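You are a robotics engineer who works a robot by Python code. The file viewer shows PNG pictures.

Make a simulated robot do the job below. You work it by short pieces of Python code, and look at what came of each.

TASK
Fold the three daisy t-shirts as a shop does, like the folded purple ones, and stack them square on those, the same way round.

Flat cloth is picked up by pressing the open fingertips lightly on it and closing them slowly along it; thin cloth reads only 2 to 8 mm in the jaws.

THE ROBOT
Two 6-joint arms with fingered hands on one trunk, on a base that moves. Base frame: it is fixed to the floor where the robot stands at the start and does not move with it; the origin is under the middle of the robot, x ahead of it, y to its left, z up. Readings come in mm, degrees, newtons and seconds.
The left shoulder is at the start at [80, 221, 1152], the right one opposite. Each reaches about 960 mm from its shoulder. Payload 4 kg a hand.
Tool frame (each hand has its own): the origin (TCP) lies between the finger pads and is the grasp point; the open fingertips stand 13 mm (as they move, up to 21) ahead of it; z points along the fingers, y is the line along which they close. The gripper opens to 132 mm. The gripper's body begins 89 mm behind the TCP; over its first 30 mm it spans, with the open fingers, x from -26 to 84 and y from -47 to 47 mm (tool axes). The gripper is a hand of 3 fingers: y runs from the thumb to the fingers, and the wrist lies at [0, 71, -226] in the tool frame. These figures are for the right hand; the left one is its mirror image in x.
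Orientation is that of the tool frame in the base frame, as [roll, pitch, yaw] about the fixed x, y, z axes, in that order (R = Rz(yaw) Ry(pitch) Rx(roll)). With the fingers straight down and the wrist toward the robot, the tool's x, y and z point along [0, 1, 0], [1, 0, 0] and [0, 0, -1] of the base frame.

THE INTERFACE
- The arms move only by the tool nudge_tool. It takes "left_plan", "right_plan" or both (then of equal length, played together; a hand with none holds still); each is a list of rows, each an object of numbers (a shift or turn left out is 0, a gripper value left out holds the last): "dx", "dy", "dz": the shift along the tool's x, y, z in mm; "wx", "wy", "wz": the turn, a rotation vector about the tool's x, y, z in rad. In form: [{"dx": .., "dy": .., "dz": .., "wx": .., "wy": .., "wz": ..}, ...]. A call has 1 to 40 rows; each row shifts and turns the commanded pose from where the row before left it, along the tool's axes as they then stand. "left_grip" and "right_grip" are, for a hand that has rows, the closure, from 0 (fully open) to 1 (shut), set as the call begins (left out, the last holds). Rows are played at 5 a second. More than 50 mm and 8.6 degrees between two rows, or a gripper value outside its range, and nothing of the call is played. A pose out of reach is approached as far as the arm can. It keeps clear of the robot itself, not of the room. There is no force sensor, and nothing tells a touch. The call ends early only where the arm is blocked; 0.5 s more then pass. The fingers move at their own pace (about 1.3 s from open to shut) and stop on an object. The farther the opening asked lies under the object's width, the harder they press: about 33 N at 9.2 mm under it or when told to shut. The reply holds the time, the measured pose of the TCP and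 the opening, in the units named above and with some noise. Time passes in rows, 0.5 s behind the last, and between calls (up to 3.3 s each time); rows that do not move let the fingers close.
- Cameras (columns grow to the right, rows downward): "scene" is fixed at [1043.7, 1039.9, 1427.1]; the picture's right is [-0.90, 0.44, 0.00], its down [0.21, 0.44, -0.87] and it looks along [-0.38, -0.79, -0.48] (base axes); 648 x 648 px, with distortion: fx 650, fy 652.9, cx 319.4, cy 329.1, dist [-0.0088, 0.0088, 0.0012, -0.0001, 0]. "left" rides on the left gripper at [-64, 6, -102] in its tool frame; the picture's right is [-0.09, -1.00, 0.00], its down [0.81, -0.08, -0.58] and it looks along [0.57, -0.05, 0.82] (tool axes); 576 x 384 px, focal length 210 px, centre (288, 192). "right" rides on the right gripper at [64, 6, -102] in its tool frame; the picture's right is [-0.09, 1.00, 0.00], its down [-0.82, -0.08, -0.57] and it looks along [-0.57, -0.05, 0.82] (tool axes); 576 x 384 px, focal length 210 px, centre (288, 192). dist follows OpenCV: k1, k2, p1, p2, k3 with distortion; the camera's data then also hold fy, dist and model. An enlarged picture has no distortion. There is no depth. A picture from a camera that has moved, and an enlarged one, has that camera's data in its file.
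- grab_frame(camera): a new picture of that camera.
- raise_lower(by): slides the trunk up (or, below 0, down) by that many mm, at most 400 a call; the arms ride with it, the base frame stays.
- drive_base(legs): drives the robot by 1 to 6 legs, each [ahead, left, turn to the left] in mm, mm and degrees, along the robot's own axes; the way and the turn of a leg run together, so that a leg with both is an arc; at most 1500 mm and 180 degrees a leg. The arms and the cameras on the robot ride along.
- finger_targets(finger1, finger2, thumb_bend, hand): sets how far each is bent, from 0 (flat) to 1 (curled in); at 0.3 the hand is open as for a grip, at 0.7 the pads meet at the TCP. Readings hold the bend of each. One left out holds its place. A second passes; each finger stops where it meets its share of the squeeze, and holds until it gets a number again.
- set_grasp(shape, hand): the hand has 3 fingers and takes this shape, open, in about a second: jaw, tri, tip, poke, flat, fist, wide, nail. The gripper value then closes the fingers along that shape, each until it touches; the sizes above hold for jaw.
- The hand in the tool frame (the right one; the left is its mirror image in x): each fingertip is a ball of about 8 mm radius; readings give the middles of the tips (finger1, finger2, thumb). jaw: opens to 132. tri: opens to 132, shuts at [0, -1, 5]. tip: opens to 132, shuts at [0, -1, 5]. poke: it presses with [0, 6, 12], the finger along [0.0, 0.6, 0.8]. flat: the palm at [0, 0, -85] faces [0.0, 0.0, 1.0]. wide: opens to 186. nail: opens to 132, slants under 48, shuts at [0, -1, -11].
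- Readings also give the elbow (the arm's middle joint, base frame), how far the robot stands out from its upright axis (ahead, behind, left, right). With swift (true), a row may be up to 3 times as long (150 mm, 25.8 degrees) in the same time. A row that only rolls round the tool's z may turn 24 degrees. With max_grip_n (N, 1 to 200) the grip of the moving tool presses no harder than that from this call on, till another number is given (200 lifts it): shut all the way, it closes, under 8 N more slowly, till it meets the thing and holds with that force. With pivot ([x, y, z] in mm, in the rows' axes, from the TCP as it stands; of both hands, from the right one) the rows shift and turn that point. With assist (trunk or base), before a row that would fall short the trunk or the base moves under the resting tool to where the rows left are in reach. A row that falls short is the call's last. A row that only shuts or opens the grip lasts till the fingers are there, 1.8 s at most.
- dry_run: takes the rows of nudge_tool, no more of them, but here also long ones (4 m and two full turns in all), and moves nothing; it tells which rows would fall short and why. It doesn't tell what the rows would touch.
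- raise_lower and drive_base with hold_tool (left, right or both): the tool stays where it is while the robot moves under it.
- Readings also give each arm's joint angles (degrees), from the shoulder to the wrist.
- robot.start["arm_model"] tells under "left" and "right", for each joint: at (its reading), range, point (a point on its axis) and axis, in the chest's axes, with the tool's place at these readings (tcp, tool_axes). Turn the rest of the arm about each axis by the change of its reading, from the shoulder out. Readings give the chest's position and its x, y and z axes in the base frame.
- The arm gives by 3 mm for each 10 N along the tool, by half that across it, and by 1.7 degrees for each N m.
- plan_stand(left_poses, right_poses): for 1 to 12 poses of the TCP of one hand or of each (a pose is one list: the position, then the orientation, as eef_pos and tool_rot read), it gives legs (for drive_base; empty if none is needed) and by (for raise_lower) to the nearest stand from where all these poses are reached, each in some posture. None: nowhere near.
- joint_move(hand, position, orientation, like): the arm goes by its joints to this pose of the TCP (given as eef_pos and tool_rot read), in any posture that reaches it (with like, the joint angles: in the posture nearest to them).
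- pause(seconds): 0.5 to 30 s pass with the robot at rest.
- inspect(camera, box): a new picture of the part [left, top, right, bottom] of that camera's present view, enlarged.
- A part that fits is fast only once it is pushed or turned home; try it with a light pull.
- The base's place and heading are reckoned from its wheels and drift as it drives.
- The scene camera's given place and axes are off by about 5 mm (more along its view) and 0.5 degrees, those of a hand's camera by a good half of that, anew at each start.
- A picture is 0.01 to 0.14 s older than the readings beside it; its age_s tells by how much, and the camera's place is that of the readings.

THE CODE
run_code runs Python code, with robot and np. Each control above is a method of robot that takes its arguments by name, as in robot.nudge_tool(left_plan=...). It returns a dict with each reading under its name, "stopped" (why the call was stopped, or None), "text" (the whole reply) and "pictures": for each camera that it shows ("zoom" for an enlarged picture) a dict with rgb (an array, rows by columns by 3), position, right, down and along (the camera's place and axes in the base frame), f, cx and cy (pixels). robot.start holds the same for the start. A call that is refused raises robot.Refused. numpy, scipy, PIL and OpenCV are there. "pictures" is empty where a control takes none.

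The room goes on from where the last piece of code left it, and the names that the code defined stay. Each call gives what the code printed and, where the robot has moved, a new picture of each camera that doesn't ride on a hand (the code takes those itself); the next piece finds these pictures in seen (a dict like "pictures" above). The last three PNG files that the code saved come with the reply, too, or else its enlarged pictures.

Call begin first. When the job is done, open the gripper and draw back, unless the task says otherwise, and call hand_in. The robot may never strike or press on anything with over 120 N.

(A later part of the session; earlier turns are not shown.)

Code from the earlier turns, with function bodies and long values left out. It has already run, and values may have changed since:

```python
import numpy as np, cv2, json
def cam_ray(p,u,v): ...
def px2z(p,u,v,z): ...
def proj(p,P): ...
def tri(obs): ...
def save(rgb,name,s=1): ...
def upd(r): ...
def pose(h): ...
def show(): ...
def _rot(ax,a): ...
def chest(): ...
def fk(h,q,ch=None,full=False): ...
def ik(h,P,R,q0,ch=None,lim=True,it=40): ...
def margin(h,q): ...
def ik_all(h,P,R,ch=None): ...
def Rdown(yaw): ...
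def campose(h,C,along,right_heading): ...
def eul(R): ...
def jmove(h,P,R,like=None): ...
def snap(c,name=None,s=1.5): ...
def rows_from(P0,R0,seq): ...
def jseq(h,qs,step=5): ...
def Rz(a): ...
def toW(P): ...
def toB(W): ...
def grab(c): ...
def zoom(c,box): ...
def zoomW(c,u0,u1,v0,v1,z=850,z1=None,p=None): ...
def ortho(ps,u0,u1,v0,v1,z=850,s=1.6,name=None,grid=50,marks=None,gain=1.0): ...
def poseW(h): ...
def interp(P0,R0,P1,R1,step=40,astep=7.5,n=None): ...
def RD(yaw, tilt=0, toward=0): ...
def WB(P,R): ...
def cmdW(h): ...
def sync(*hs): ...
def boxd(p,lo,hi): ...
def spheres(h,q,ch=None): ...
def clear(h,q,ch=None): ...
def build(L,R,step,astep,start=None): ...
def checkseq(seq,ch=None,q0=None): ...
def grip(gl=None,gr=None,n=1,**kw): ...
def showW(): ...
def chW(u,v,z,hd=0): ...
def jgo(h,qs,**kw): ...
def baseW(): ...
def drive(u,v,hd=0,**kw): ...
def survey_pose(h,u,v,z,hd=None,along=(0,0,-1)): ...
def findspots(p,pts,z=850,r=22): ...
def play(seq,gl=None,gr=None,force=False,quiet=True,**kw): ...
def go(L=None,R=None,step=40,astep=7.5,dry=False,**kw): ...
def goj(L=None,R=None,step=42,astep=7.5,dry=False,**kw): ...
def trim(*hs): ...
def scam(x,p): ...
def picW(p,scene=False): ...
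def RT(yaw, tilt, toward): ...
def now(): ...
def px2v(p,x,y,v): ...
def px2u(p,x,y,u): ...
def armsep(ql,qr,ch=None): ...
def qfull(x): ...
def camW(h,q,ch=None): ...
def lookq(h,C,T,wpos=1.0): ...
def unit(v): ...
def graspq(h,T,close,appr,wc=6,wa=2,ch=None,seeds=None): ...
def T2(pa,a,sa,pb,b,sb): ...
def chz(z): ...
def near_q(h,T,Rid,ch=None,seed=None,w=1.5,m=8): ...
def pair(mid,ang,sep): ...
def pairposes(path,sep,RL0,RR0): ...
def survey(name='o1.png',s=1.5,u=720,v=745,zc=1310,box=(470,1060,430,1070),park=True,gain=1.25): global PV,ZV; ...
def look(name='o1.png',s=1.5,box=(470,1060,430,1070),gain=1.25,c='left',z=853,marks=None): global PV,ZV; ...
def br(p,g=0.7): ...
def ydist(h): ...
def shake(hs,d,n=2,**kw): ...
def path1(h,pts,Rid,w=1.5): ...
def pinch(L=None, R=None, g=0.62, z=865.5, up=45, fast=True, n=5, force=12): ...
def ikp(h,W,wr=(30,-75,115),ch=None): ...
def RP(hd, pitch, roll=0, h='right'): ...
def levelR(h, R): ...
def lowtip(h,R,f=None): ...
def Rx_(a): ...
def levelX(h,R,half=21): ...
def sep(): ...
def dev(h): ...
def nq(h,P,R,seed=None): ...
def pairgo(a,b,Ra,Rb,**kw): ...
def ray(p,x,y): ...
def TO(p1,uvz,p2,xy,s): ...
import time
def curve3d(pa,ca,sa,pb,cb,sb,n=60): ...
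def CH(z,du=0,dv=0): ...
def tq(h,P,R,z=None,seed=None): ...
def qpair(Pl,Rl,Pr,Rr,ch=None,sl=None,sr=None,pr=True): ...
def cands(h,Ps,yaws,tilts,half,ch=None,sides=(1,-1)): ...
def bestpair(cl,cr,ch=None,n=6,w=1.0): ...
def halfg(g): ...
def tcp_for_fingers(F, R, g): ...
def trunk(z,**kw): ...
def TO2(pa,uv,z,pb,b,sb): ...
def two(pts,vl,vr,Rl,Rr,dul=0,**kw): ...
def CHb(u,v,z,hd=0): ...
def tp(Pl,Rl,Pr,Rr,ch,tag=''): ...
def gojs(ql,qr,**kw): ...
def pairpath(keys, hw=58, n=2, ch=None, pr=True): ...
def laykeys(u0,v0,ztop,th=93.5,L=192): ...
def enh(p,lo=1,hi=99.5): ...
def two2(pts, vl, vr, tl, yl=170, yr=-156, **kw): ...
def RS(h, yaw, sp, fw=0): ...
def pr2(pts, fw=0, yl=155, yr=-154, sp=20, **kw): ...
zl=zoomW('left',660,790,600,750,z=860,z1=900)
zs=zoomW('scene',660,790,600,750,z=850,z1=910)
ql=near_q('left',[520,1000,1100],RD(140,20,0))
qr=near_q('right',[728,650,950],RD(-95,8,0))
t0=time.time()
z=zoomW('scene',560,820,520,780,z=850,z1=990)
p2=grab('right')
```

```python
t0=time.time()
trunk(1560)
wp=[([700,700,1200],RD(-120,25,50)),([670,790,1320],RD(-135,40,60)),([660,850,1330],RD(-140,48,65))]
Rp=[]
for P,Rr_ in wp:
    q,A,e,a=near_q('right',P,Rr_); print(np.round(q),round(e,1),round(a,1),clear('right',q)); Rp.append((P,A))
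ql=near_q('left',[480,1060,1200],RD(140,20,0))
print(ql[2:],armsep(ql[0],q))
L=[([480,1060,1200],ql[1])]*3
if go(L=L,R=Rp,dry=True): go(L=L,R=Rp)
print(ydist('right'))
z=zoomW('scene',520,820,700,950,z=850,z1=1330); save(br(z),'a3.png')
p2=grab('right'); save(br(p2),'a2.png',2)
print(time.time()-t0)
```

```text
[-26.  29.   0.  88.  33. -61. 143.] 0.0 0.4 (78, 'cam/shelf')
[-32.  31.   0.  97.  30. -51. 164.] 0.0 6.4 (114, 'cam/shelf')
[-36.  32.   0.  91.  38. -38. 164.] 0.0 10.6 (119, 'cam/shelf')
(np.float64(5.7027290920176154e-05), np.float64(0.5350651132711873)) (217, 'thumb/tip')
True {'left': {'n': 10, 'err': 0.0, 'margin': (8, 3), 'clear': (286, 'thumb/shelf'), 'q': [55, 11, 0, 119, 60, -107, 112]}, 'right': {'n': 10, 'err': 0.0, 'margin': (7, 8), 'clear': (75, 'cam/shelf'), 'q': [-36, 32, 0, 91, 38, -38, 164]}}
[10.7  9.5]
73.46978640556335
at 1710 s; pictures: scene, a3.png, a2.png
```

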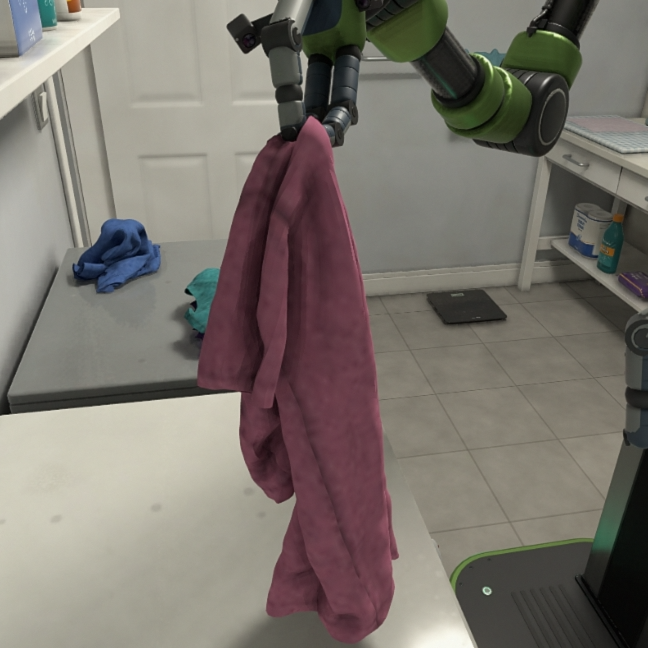

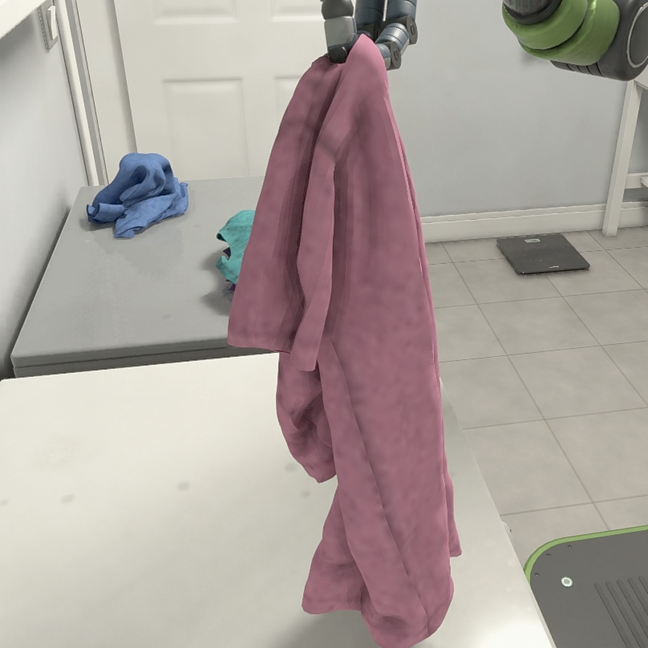

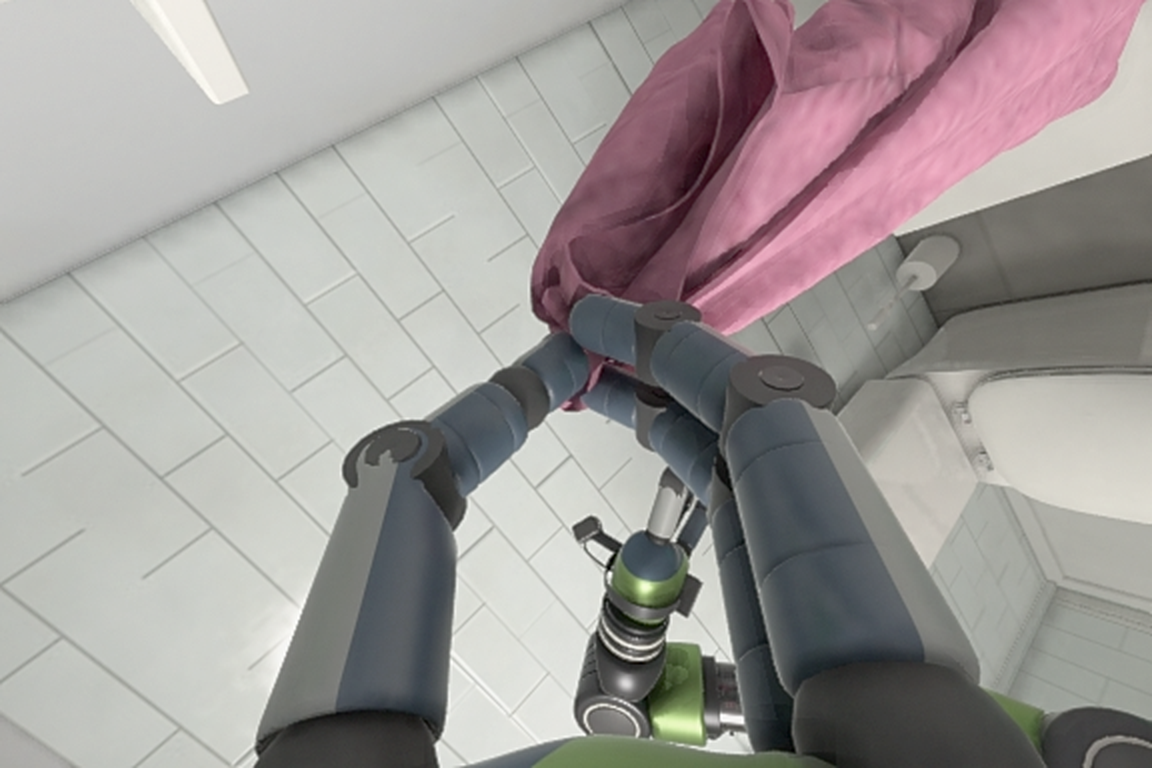

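```python
t0=time.time()
wp=[([665,860,1275],RD(-140,45,65)),([675,760,1170],RD(-142,38,62)),([685,640,1060],RD(-146,30,60)),([690,545,985],RD(-148,24,55))]
Rp=[]
for P,Rr_ in wp:
    q,A,e,a=near_q('right',P,Rr_); print(np.round(q),round(e,1),round(a,1),clear('right',q)); Rp.append((P,A))
if go(R=Rp,dry=True): go(R=Rp)
trunk(1480,hold_tool='right')
q,A,e,a=near_q('right',[690,485,930],RD(-150,18,50))
go(R=[([690,485,930],A)])
ql=near_q('left',[660,860,1080],RD(150,15,0))
gojs(ql[0],near_q('right',[690,485,930],A)[0],gl=0.3,gr=None)
print(ydist('right'))
z=zoomW('scene',580,800,700,950,z=850,z1=920); save(br(z),'a3.png')
p=grab('left'); save(br(p),'a1.png',2)
print(time.time()-t0)
```

```text
[-37.  31.   0.  85.  36. -35. 164.] 0.0 8.6 (115, 'cam/shelf')
[-30.  22.   0.  87.  32. -37. 164.] 0.0 3.3 (139, 'cam/shelf')
[-20.  16.   0.  83.  36. -38. 155.] 0.0 0.9 (178, 'hand/shelf')
[-12.  14.   0.  76.  42. -38. 142.] 0.0 0.6 (148, 'fing/tops')
True {'right': {'n': 15, 'err': 0.0, 'margin': (7, 2), 'clear': (115, 'cam/shelf'), 'q': [-12, 14, 0, 76, 42, -38, 142]}}
sep (316, 'elbow/elbow')
[10.7  9.5]
103.03343534469604
at 1720 s; pictures: scene, a3.png, a1.png
```

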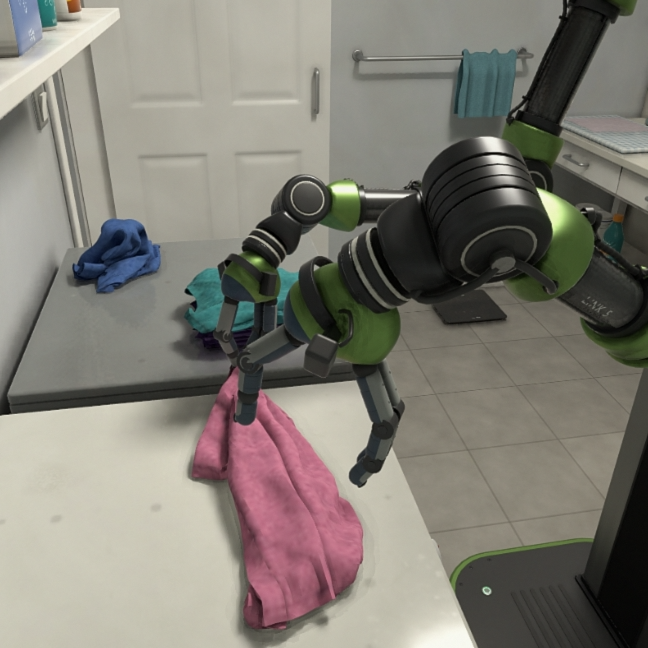

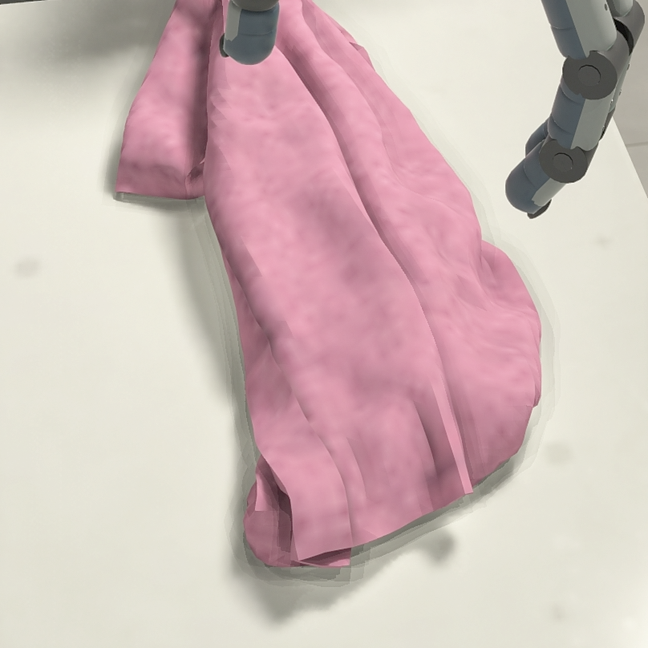

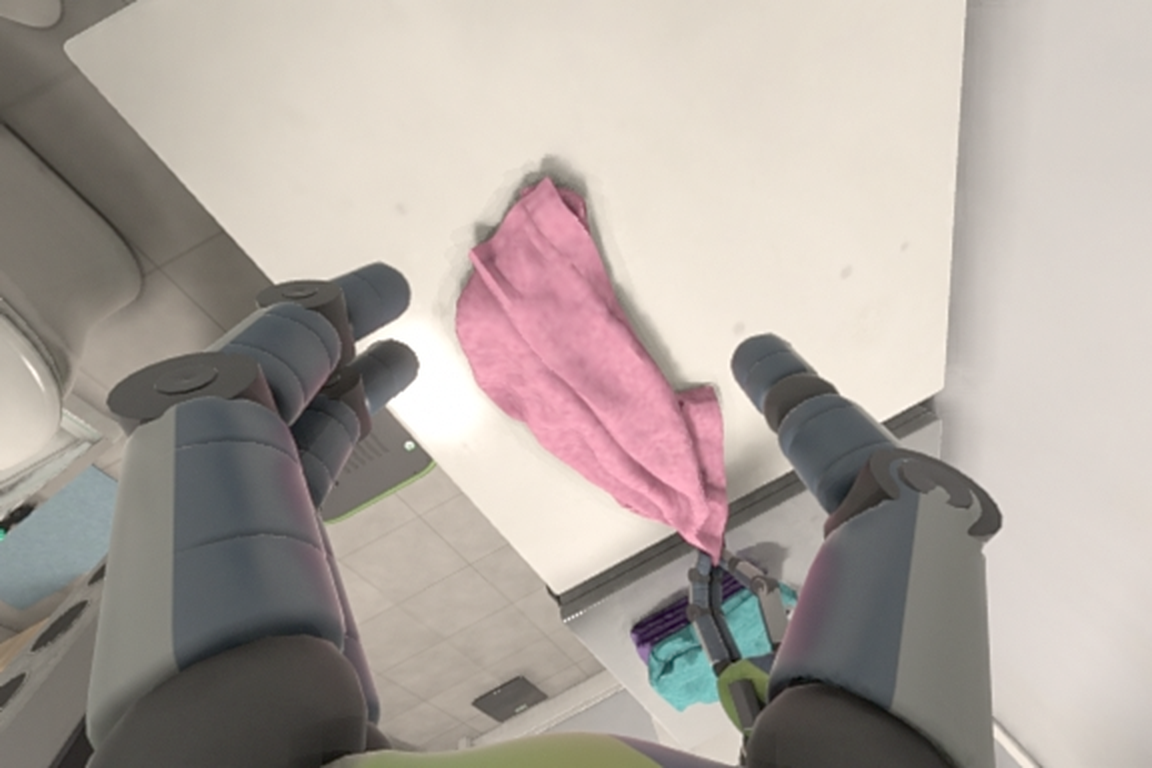

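```python
zl=zoom('left',[215,70,335,170]); save(enh(zl),'a1.png',1.6)
print(tri([(p,547/2,178/2),(z,300,560)]))
print(tri([(p,527/2,192/2),(z,352,543)]))
print(tri([(p,471/2,251/2),(z,472,493)]))
for zz in (885,895,905): print(np.round(px2z(z,345,480,zz)),np.round(px2z(z,328,440,zz)))
```

```text
(array([699.3, 883.2, 874.8]), [3.3, 3.3])
(array([680.8, 882.8, 880.1]), [5.2, 5.2])
(array([629. , 866. , 874.9]), [4.3, 4.3])
[675. 859. 885.] [679. 839. 885.]
[676. 867. 895.] [680. 847. 895.]
[677. 875. 905.] [681. 856. 905.]
at 1720 s; pictures: a1.png
```

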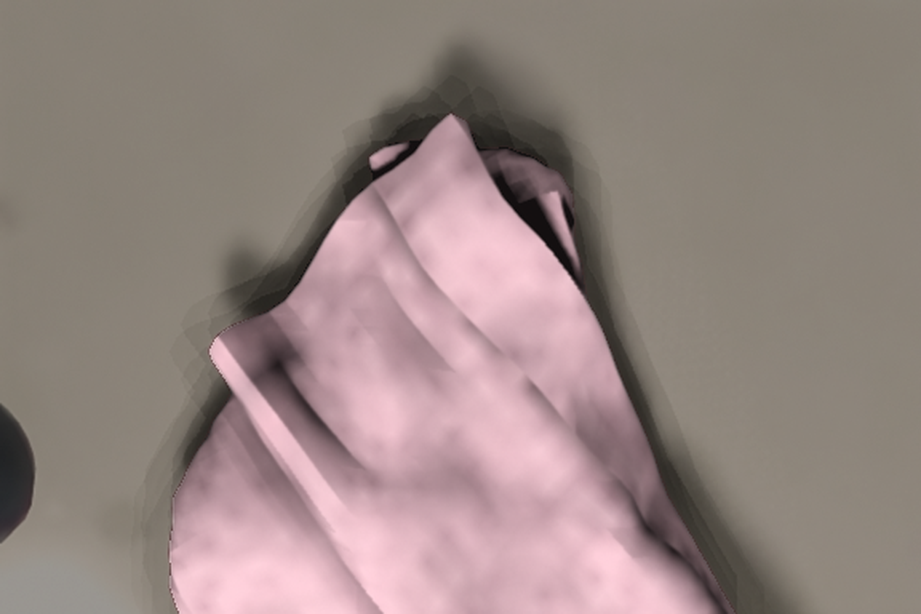

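```python
t0=time.time()
go(L=[([680,860,960],RD(172))],gl=0.76)
pinch(L=(680,860,RD(172),882),g=0.76,up=30,force=20)
go(L=[([680,855,960],RD(172))])
print(ydist('left'))
z=zoomW('scene',580,800,760,950,z=850,z1=960); save(br(z),'a3.png')
p=grab('left'); save(br(p),'a1.png',2)
print(time.time()-t0)
```

```text
left [679.6 859.9 881.2] [11.7 12.2] 0.1
[6.  8.7]
76.65920281410217
at 1727 s; pictures: scene, a3.png, a1.png
```

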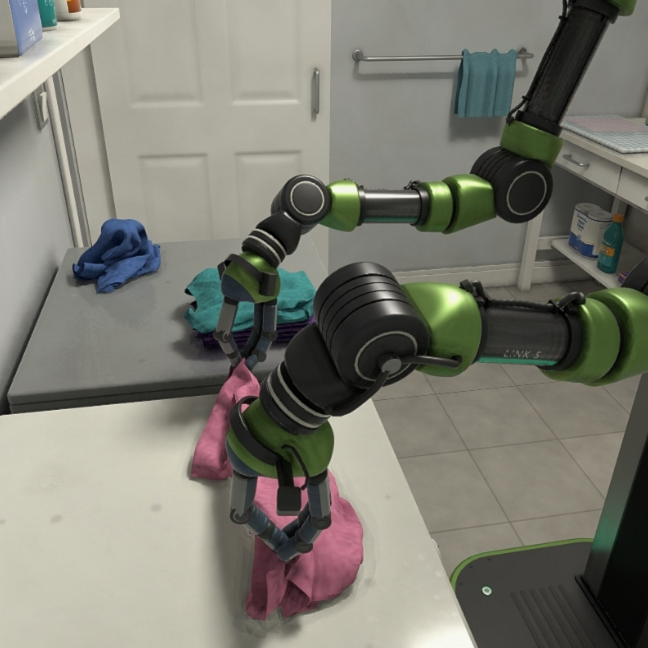

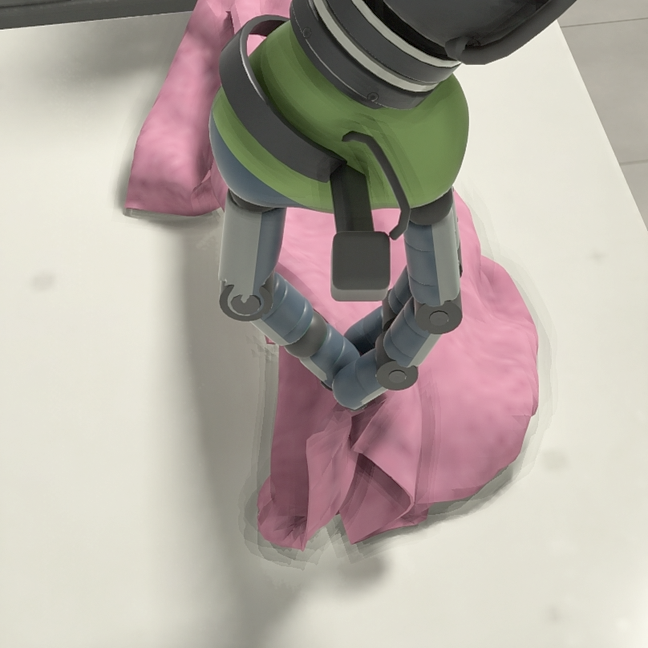

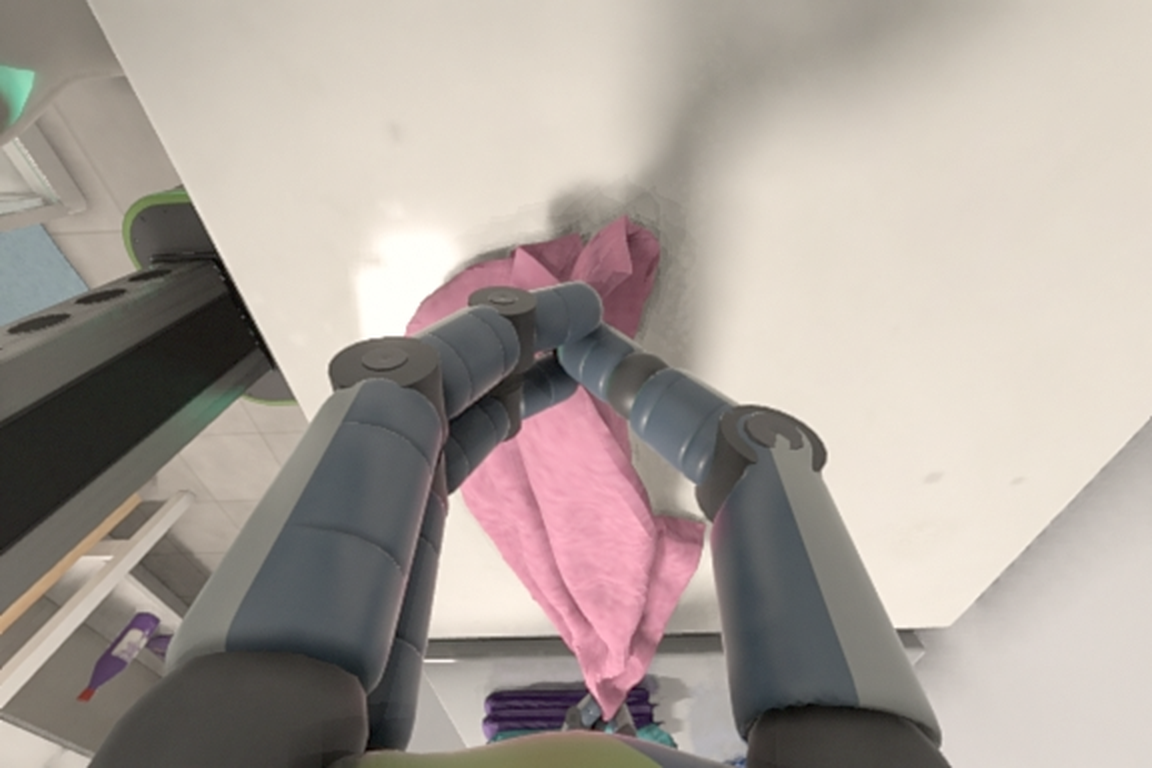

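```python
t0=time.time()
drive(0,560,0,hold_tool='both')
L=[([670,845,1030],RD(170,8,0)),([660,840,1120],RD(170,18,0)),([660,840,1235],RD(170,30,0))]
R=[([675,490,990],RD(-150,12,20)),([660,490,1075],RD(-150,18,0)),([660,490,1190],RD(-150,30,0))]
if go(L=L,R=R,dry=True): go(L=L,R=R)
print(ydist('left'),ydist('right'))
z=zoomW('scene',480,900,450,950,z=850,z1=1250); save(br(z),'a3.png')
p=grab('left'); save(br(p),'a1.png',2)
print(time.time()-t0)
```

```text
base [  3.  556.7  -0.1]
True {'left': {'n': 8, 'err': 0.0, 'margin': (8, 7), 'clear': (140, 'thumb/shelf'), 'q': [10, 21, 0, 121, 16, -74, 164]}, 'right': {'n': 8, 'err': 0.0, 'margin': (11, 4), 'clear': (131, 'fing/tops'), 'q': [-16, 19, 0, 116, 5, -68, 161]}}
[2.8 8.2] [10.7  9.5]
91.96344089508057
at 1734 s; pictures: scene, a3.png, a1.png
```

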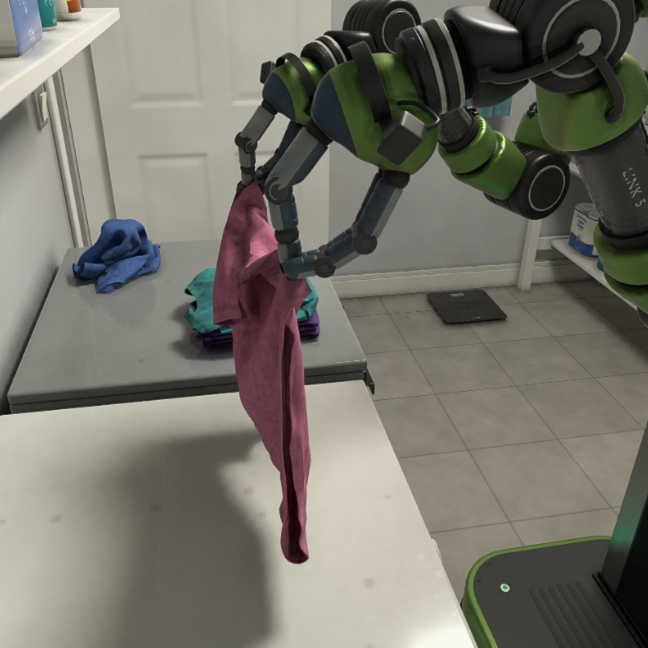

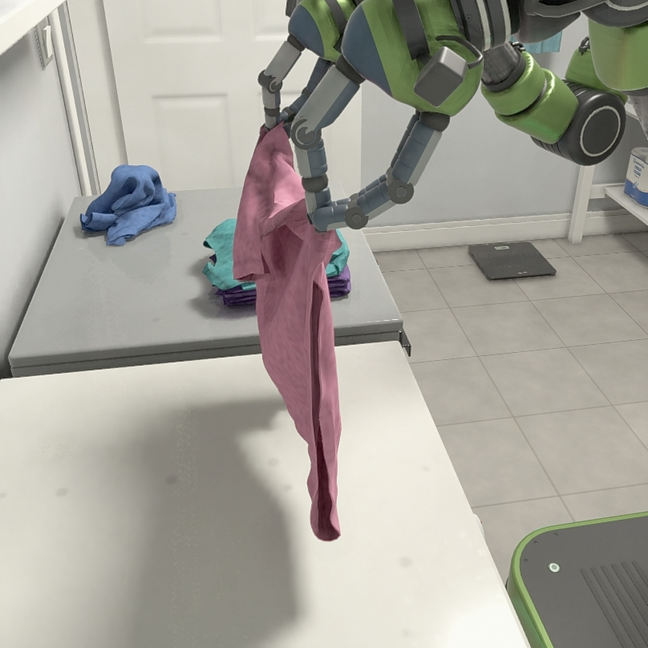

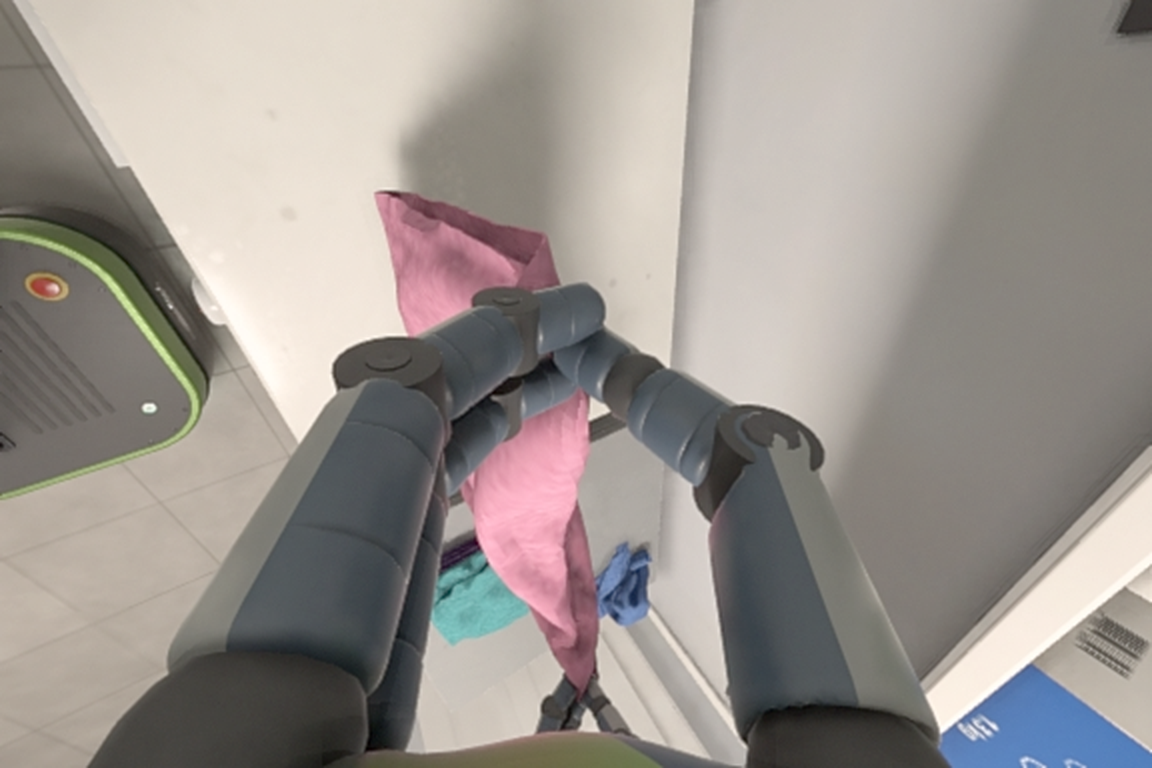

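```python
t0=time.time()
pts=[(730,1205,730,1240),(805,1200,805,1235),(800,1160,800,1200),(750,1120,752,1170),(690,1068,685,1132),(630,1028,615,1104),(570,1020,545,1100),(520,1020,488,1102)]
tl=[36,42,40,32,24,16,10,8]
if two2(pts,852,502,tl,yr=-148,dry=True): two2(pts,852,502,tl,yr=-148)
print(ydist('left'),ydist('right'))
z=zoomW('scene',480,900,450,950,z=850,z1=1050); save(br(z),'a3.png')
p=grab('left'); save(br(p),'a1.png',2)
p2=grab('right'); save(br(p2),'a2.png',2)
print(time.time()-t0)
```

```text
True {'left': {'n': 16, 'err': 0.0, 'margin': (10, 0), 'clear': (14, 'thumb/shelf'), 'q': [15, 1, 0, 133, 18, -88, 161]}, 'right': {'n': 16, 'err': 0.0, 'margin': (5, 15), 'clear': (44, 'thumb/shelf'), 'q': [-20, 2, 0, 116, 6, -71, 167]}}
[3.5 7. ] [10.7  9.5]
44.79711580276489
at 1739 s; pictures: scene, a3.png, a1.png, a2.png
```

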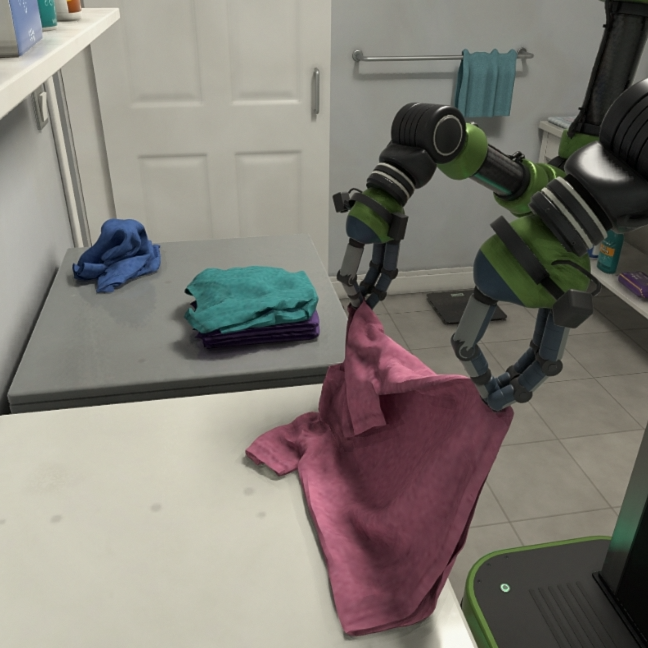

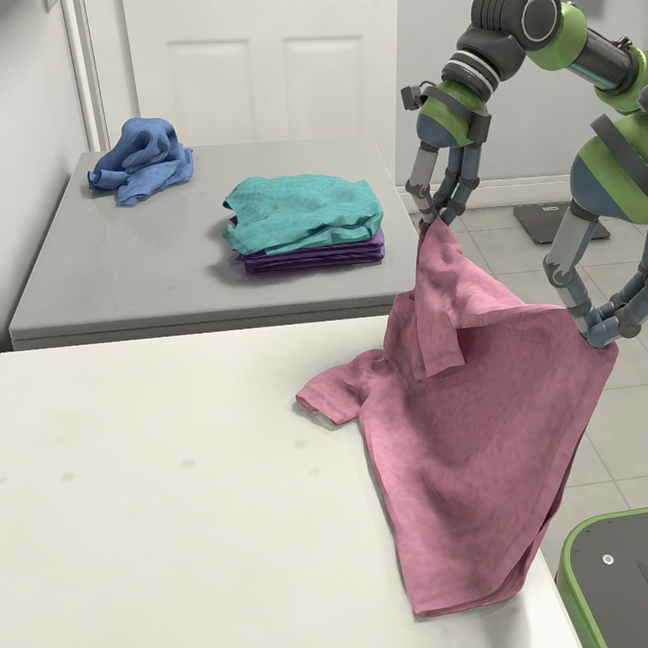

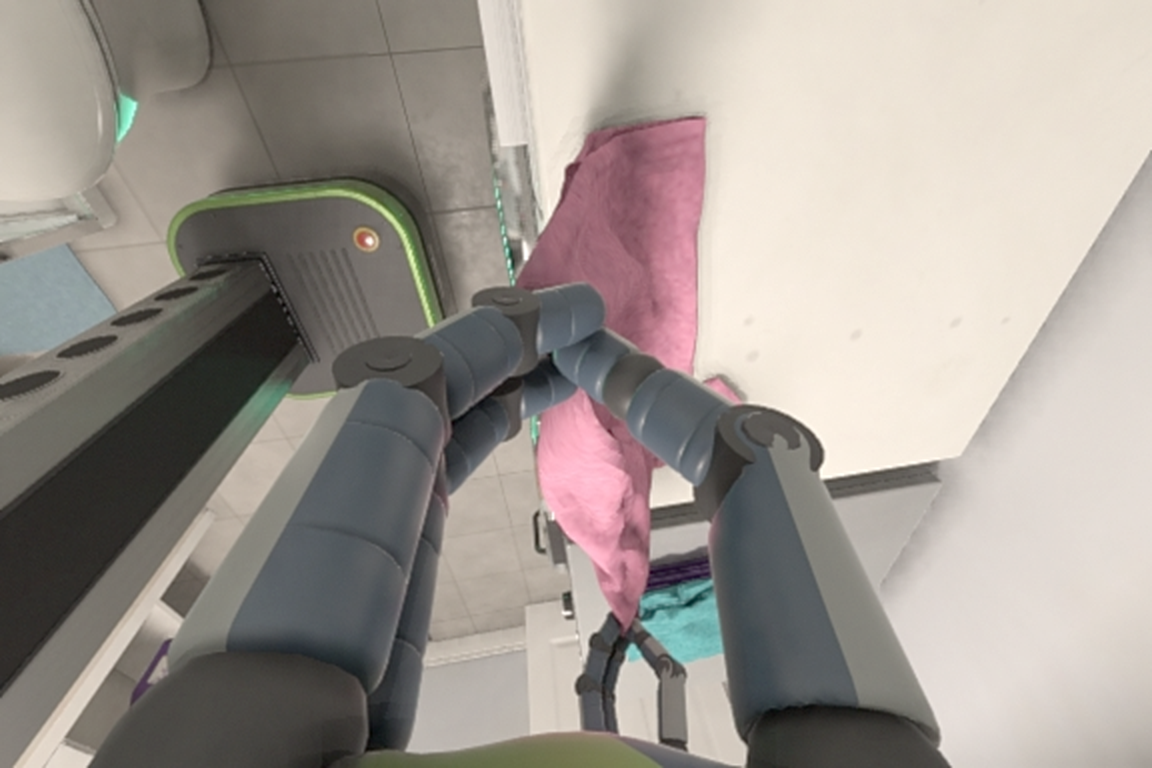

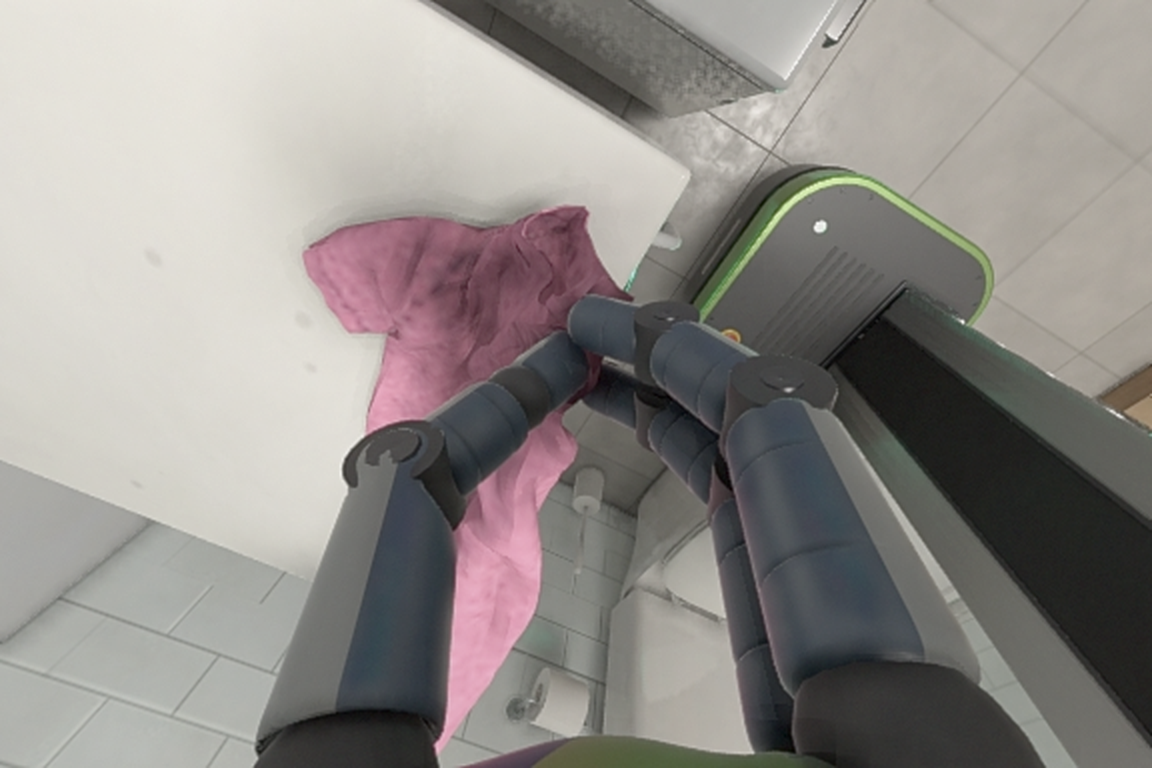

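```python
z1=zoomW('scene',500,740,460,700,z=850,z1=950); save(br(z1),'a1.png',1.4)
z2=zoom('right',[130,70,340,210]); save(br(z2),'a2.png',1.8)
print('hem corner',np.round(px2z(p,705/2,118/2,855)),'armpit',np.round(px2z(p2,388/2,335/2,855)),'cuff',np.round(px2z(p2,304/2,255/2,857)),np.round(px2z(p2,350/2,331/2,855)))
```

```text
hem corner [624. 892. 855.] armpit [632. 642. 855.] cuff [700. 611. 857.] [660. 655. 855.]
at 1739 s; pictures: a1.png, a2.png
```

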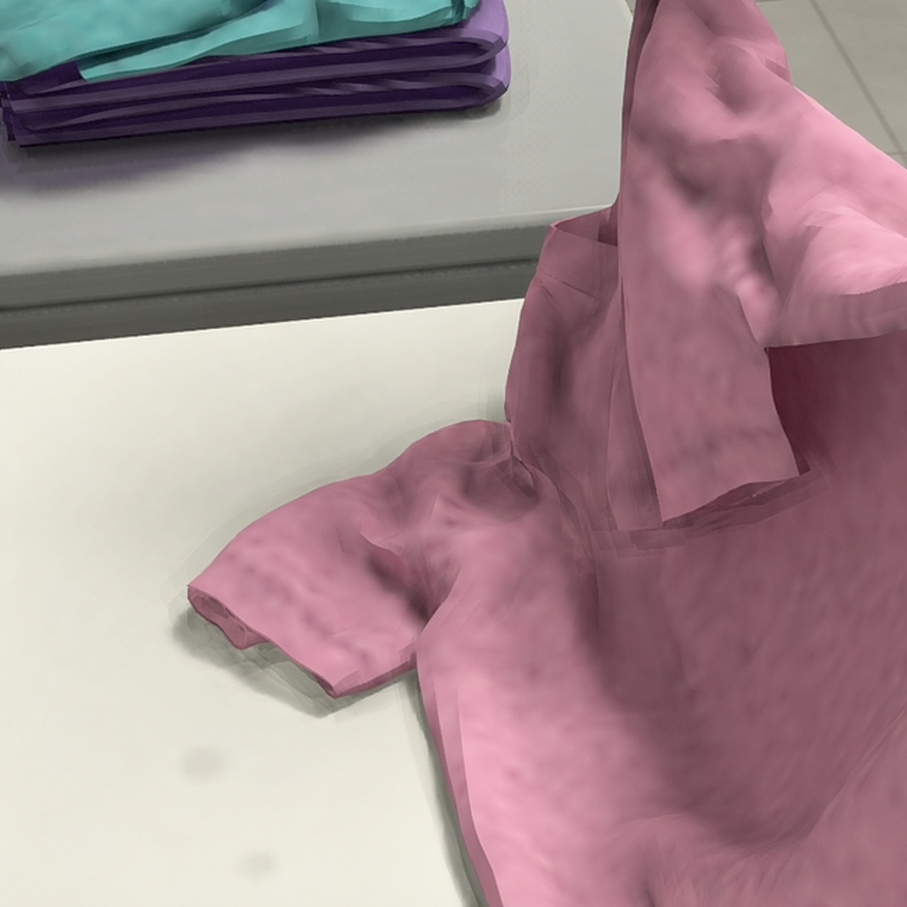

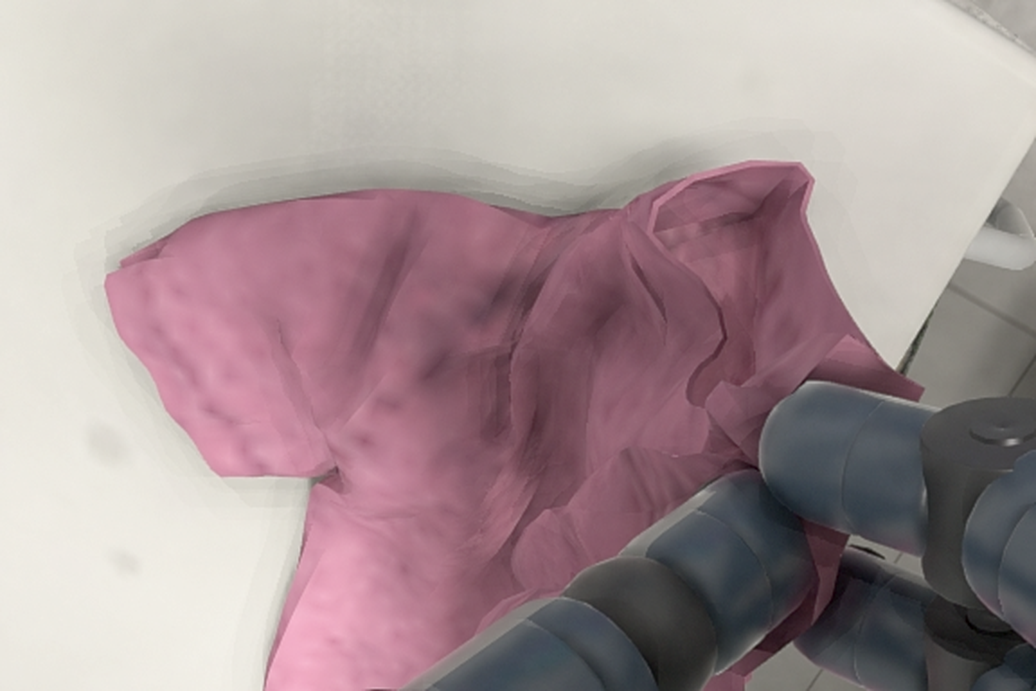

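```python
t0=time.time()
pts=[(560,1110,550,1170),(580,1205,580,1235)]
tl=[18,28]
if two2(pts,850,500,tl,yr=-148,dry=True): two2(pts,850,500,tl,yr=-148)
print(ydist('left'),ydist('right'))
z=zoomW('scene',480,700,450,700,z=850,z1=1230); save(br(z),'a3.png',1.4)
p=grab('left'); save(br(p),'a1.png',2)
p2=grab('right'); save(br(p2),'a2.png',2)
print(time.time()-t0)
```

```text
True {'left': {'n': 6, 'err': 0.0, 'margin': (8, 3), 'clear': (218, 'thumb/shelf'), 'q': [14, 14, 0, 134, 19, -83, 164]}, 'right': {'n': 6, 'err': 0.0, 'margin': (6, 0), 'clear': (226, 'fing/tops'), 'q': [-20, 13, 0, 129, 2, -78, 163]}}
[3.5 7. ] [10.7  9.5]
47.13990139961243
at 1742 s; pictures: scene, a3.png, a1.png, a2.png
```

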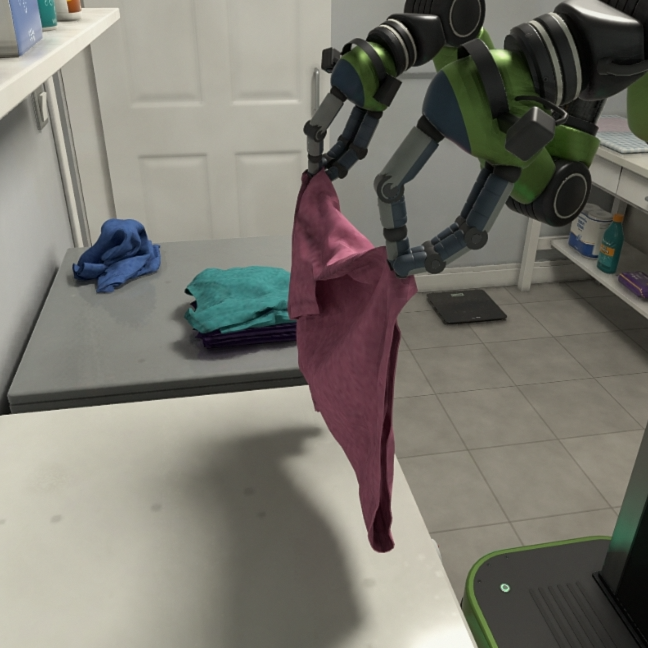

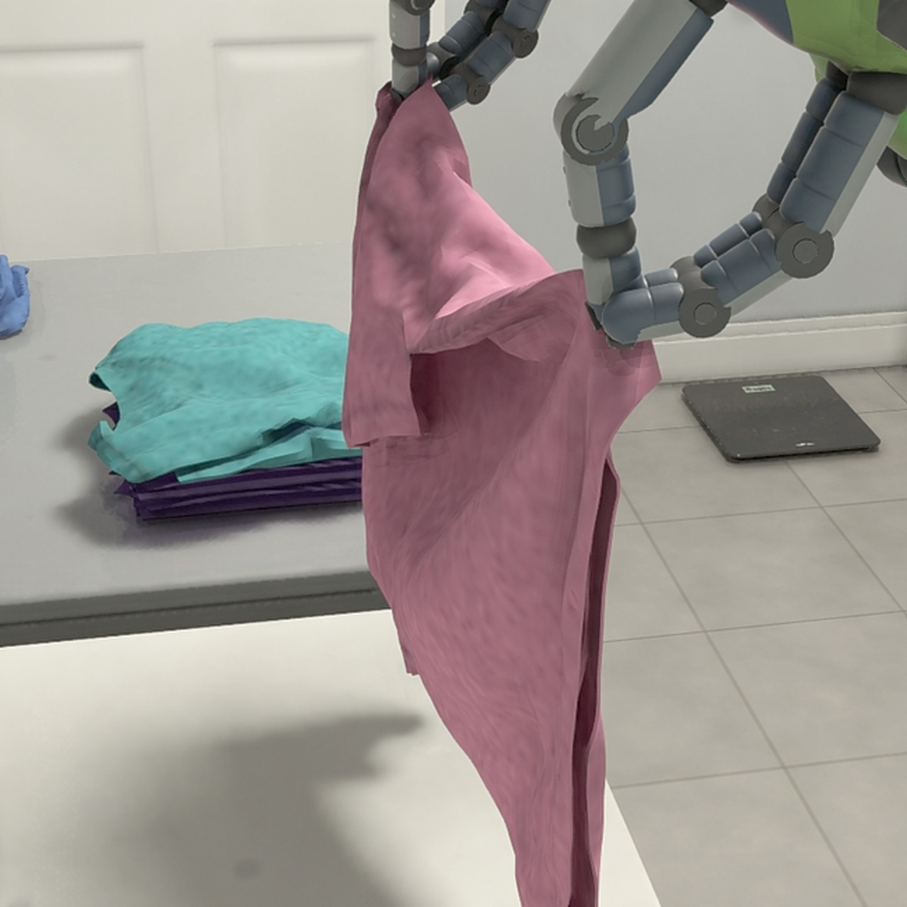

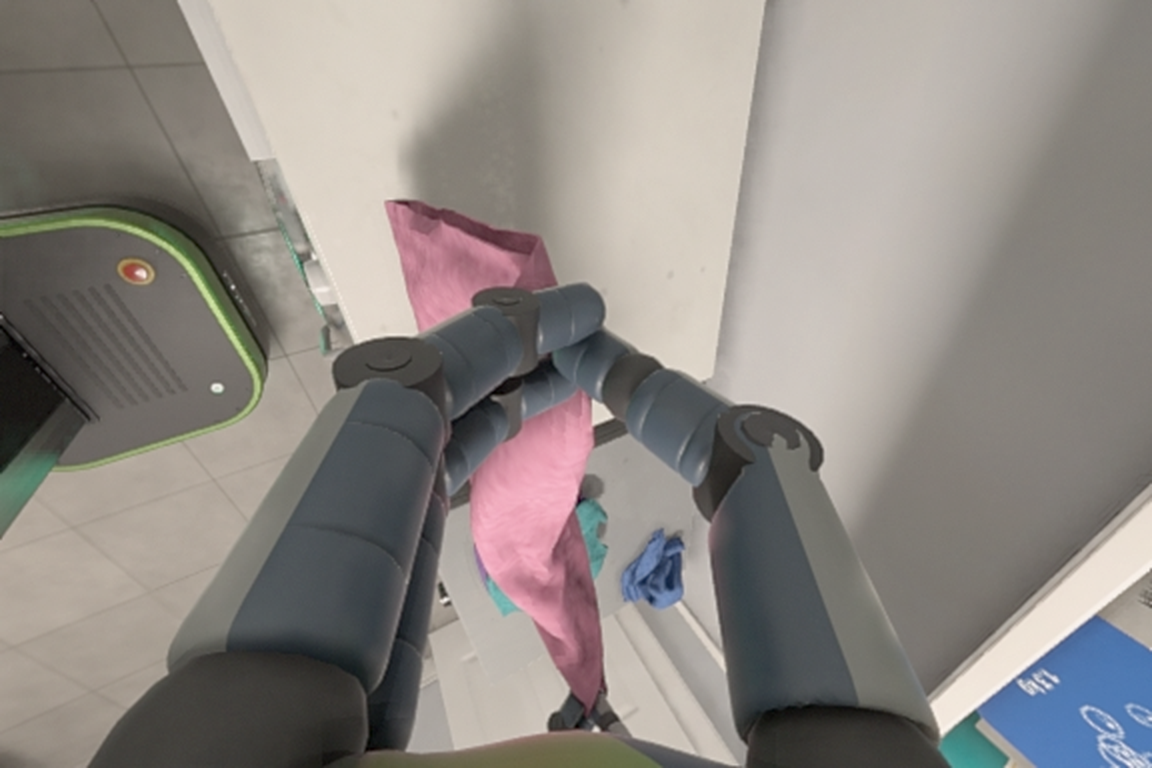

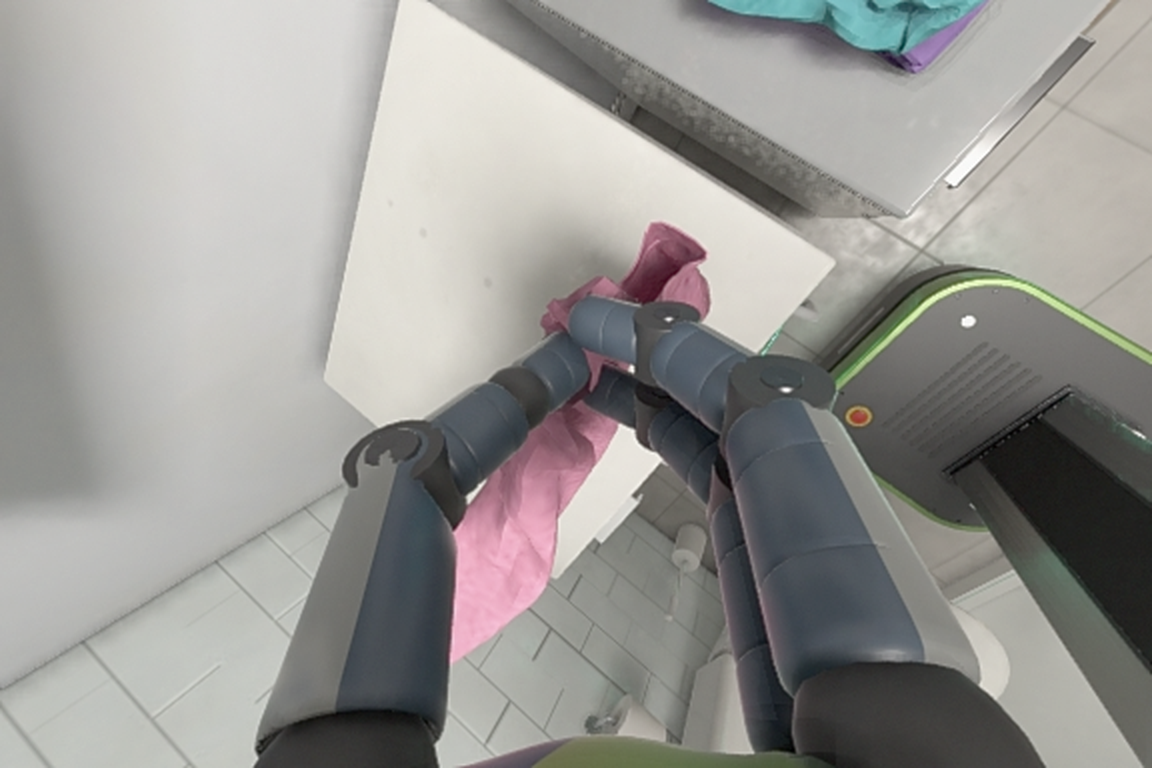

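```python
t0=time.time()
pts=[(490,1190,490,1225),(485,1160,485,1185),(550,1100,550,1138),(620,1040,630,1072),(685,980,710,1002)]
tl=[20,16,16,14,12]
if two2(pts,850,500,tl,yr=-148,dry=True):
    two2(pts,850,500,tl,yr=-148)
    drive(85,560,0,hold_tool='both'); trunk(1420,hold_tool='both')
    pts=[(740,928,785,938),(785,888,850,885)]
    if two2(pts,850,500,[4,0],yr=-148,dry=True): two2(pts,850,500,[4,0],yr=-148)
print(ydist('left'),ydist('right'))
z=zoomW('scene',480,900,450,900,z=850,z1=900); save(br(z),'a3.png',1.4)
p=grab('left'); save(br(p),'a1.png',2)
p2=grab('right'); save(br(p2),'a2.png',2)
print(time.time()-t0)
```

```text
True {'left': {'n': 14, 'err': 0.0, 'margin': (1, 2), 'clear': (176, 'fing/tops'), 'q': [9, 23, 0, 83, 16, -56, 157]}, 'right': {'n': 14, 'err': 0.0, 'margin': (3, 4), 'clear': (156, 'fing/tops'), 'q': [-14, 21, 0, 82, 12, -54, 157]}}
base [ 84.6 563.8  -0.1]
True {'left': {'n': 6, 'err': 0.0, 'margin': (11, 0), 'clear': (70, 'fing/tops'), 'q': [7, 43, 0, 44, 15, -48, 157]}, 'right': {'n': 6, 'err': 0.0, 'margin': (11, 0), 'clear': (73, 'fing/tops'), 'q': [-12, 32, 0, 63, 15, -58, 156]}}
[3.5 7. ] [10.7  9.5]
125.50557351112366
at 1752 s; pictures: scene, a3.png, a1.png, a2.png
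```

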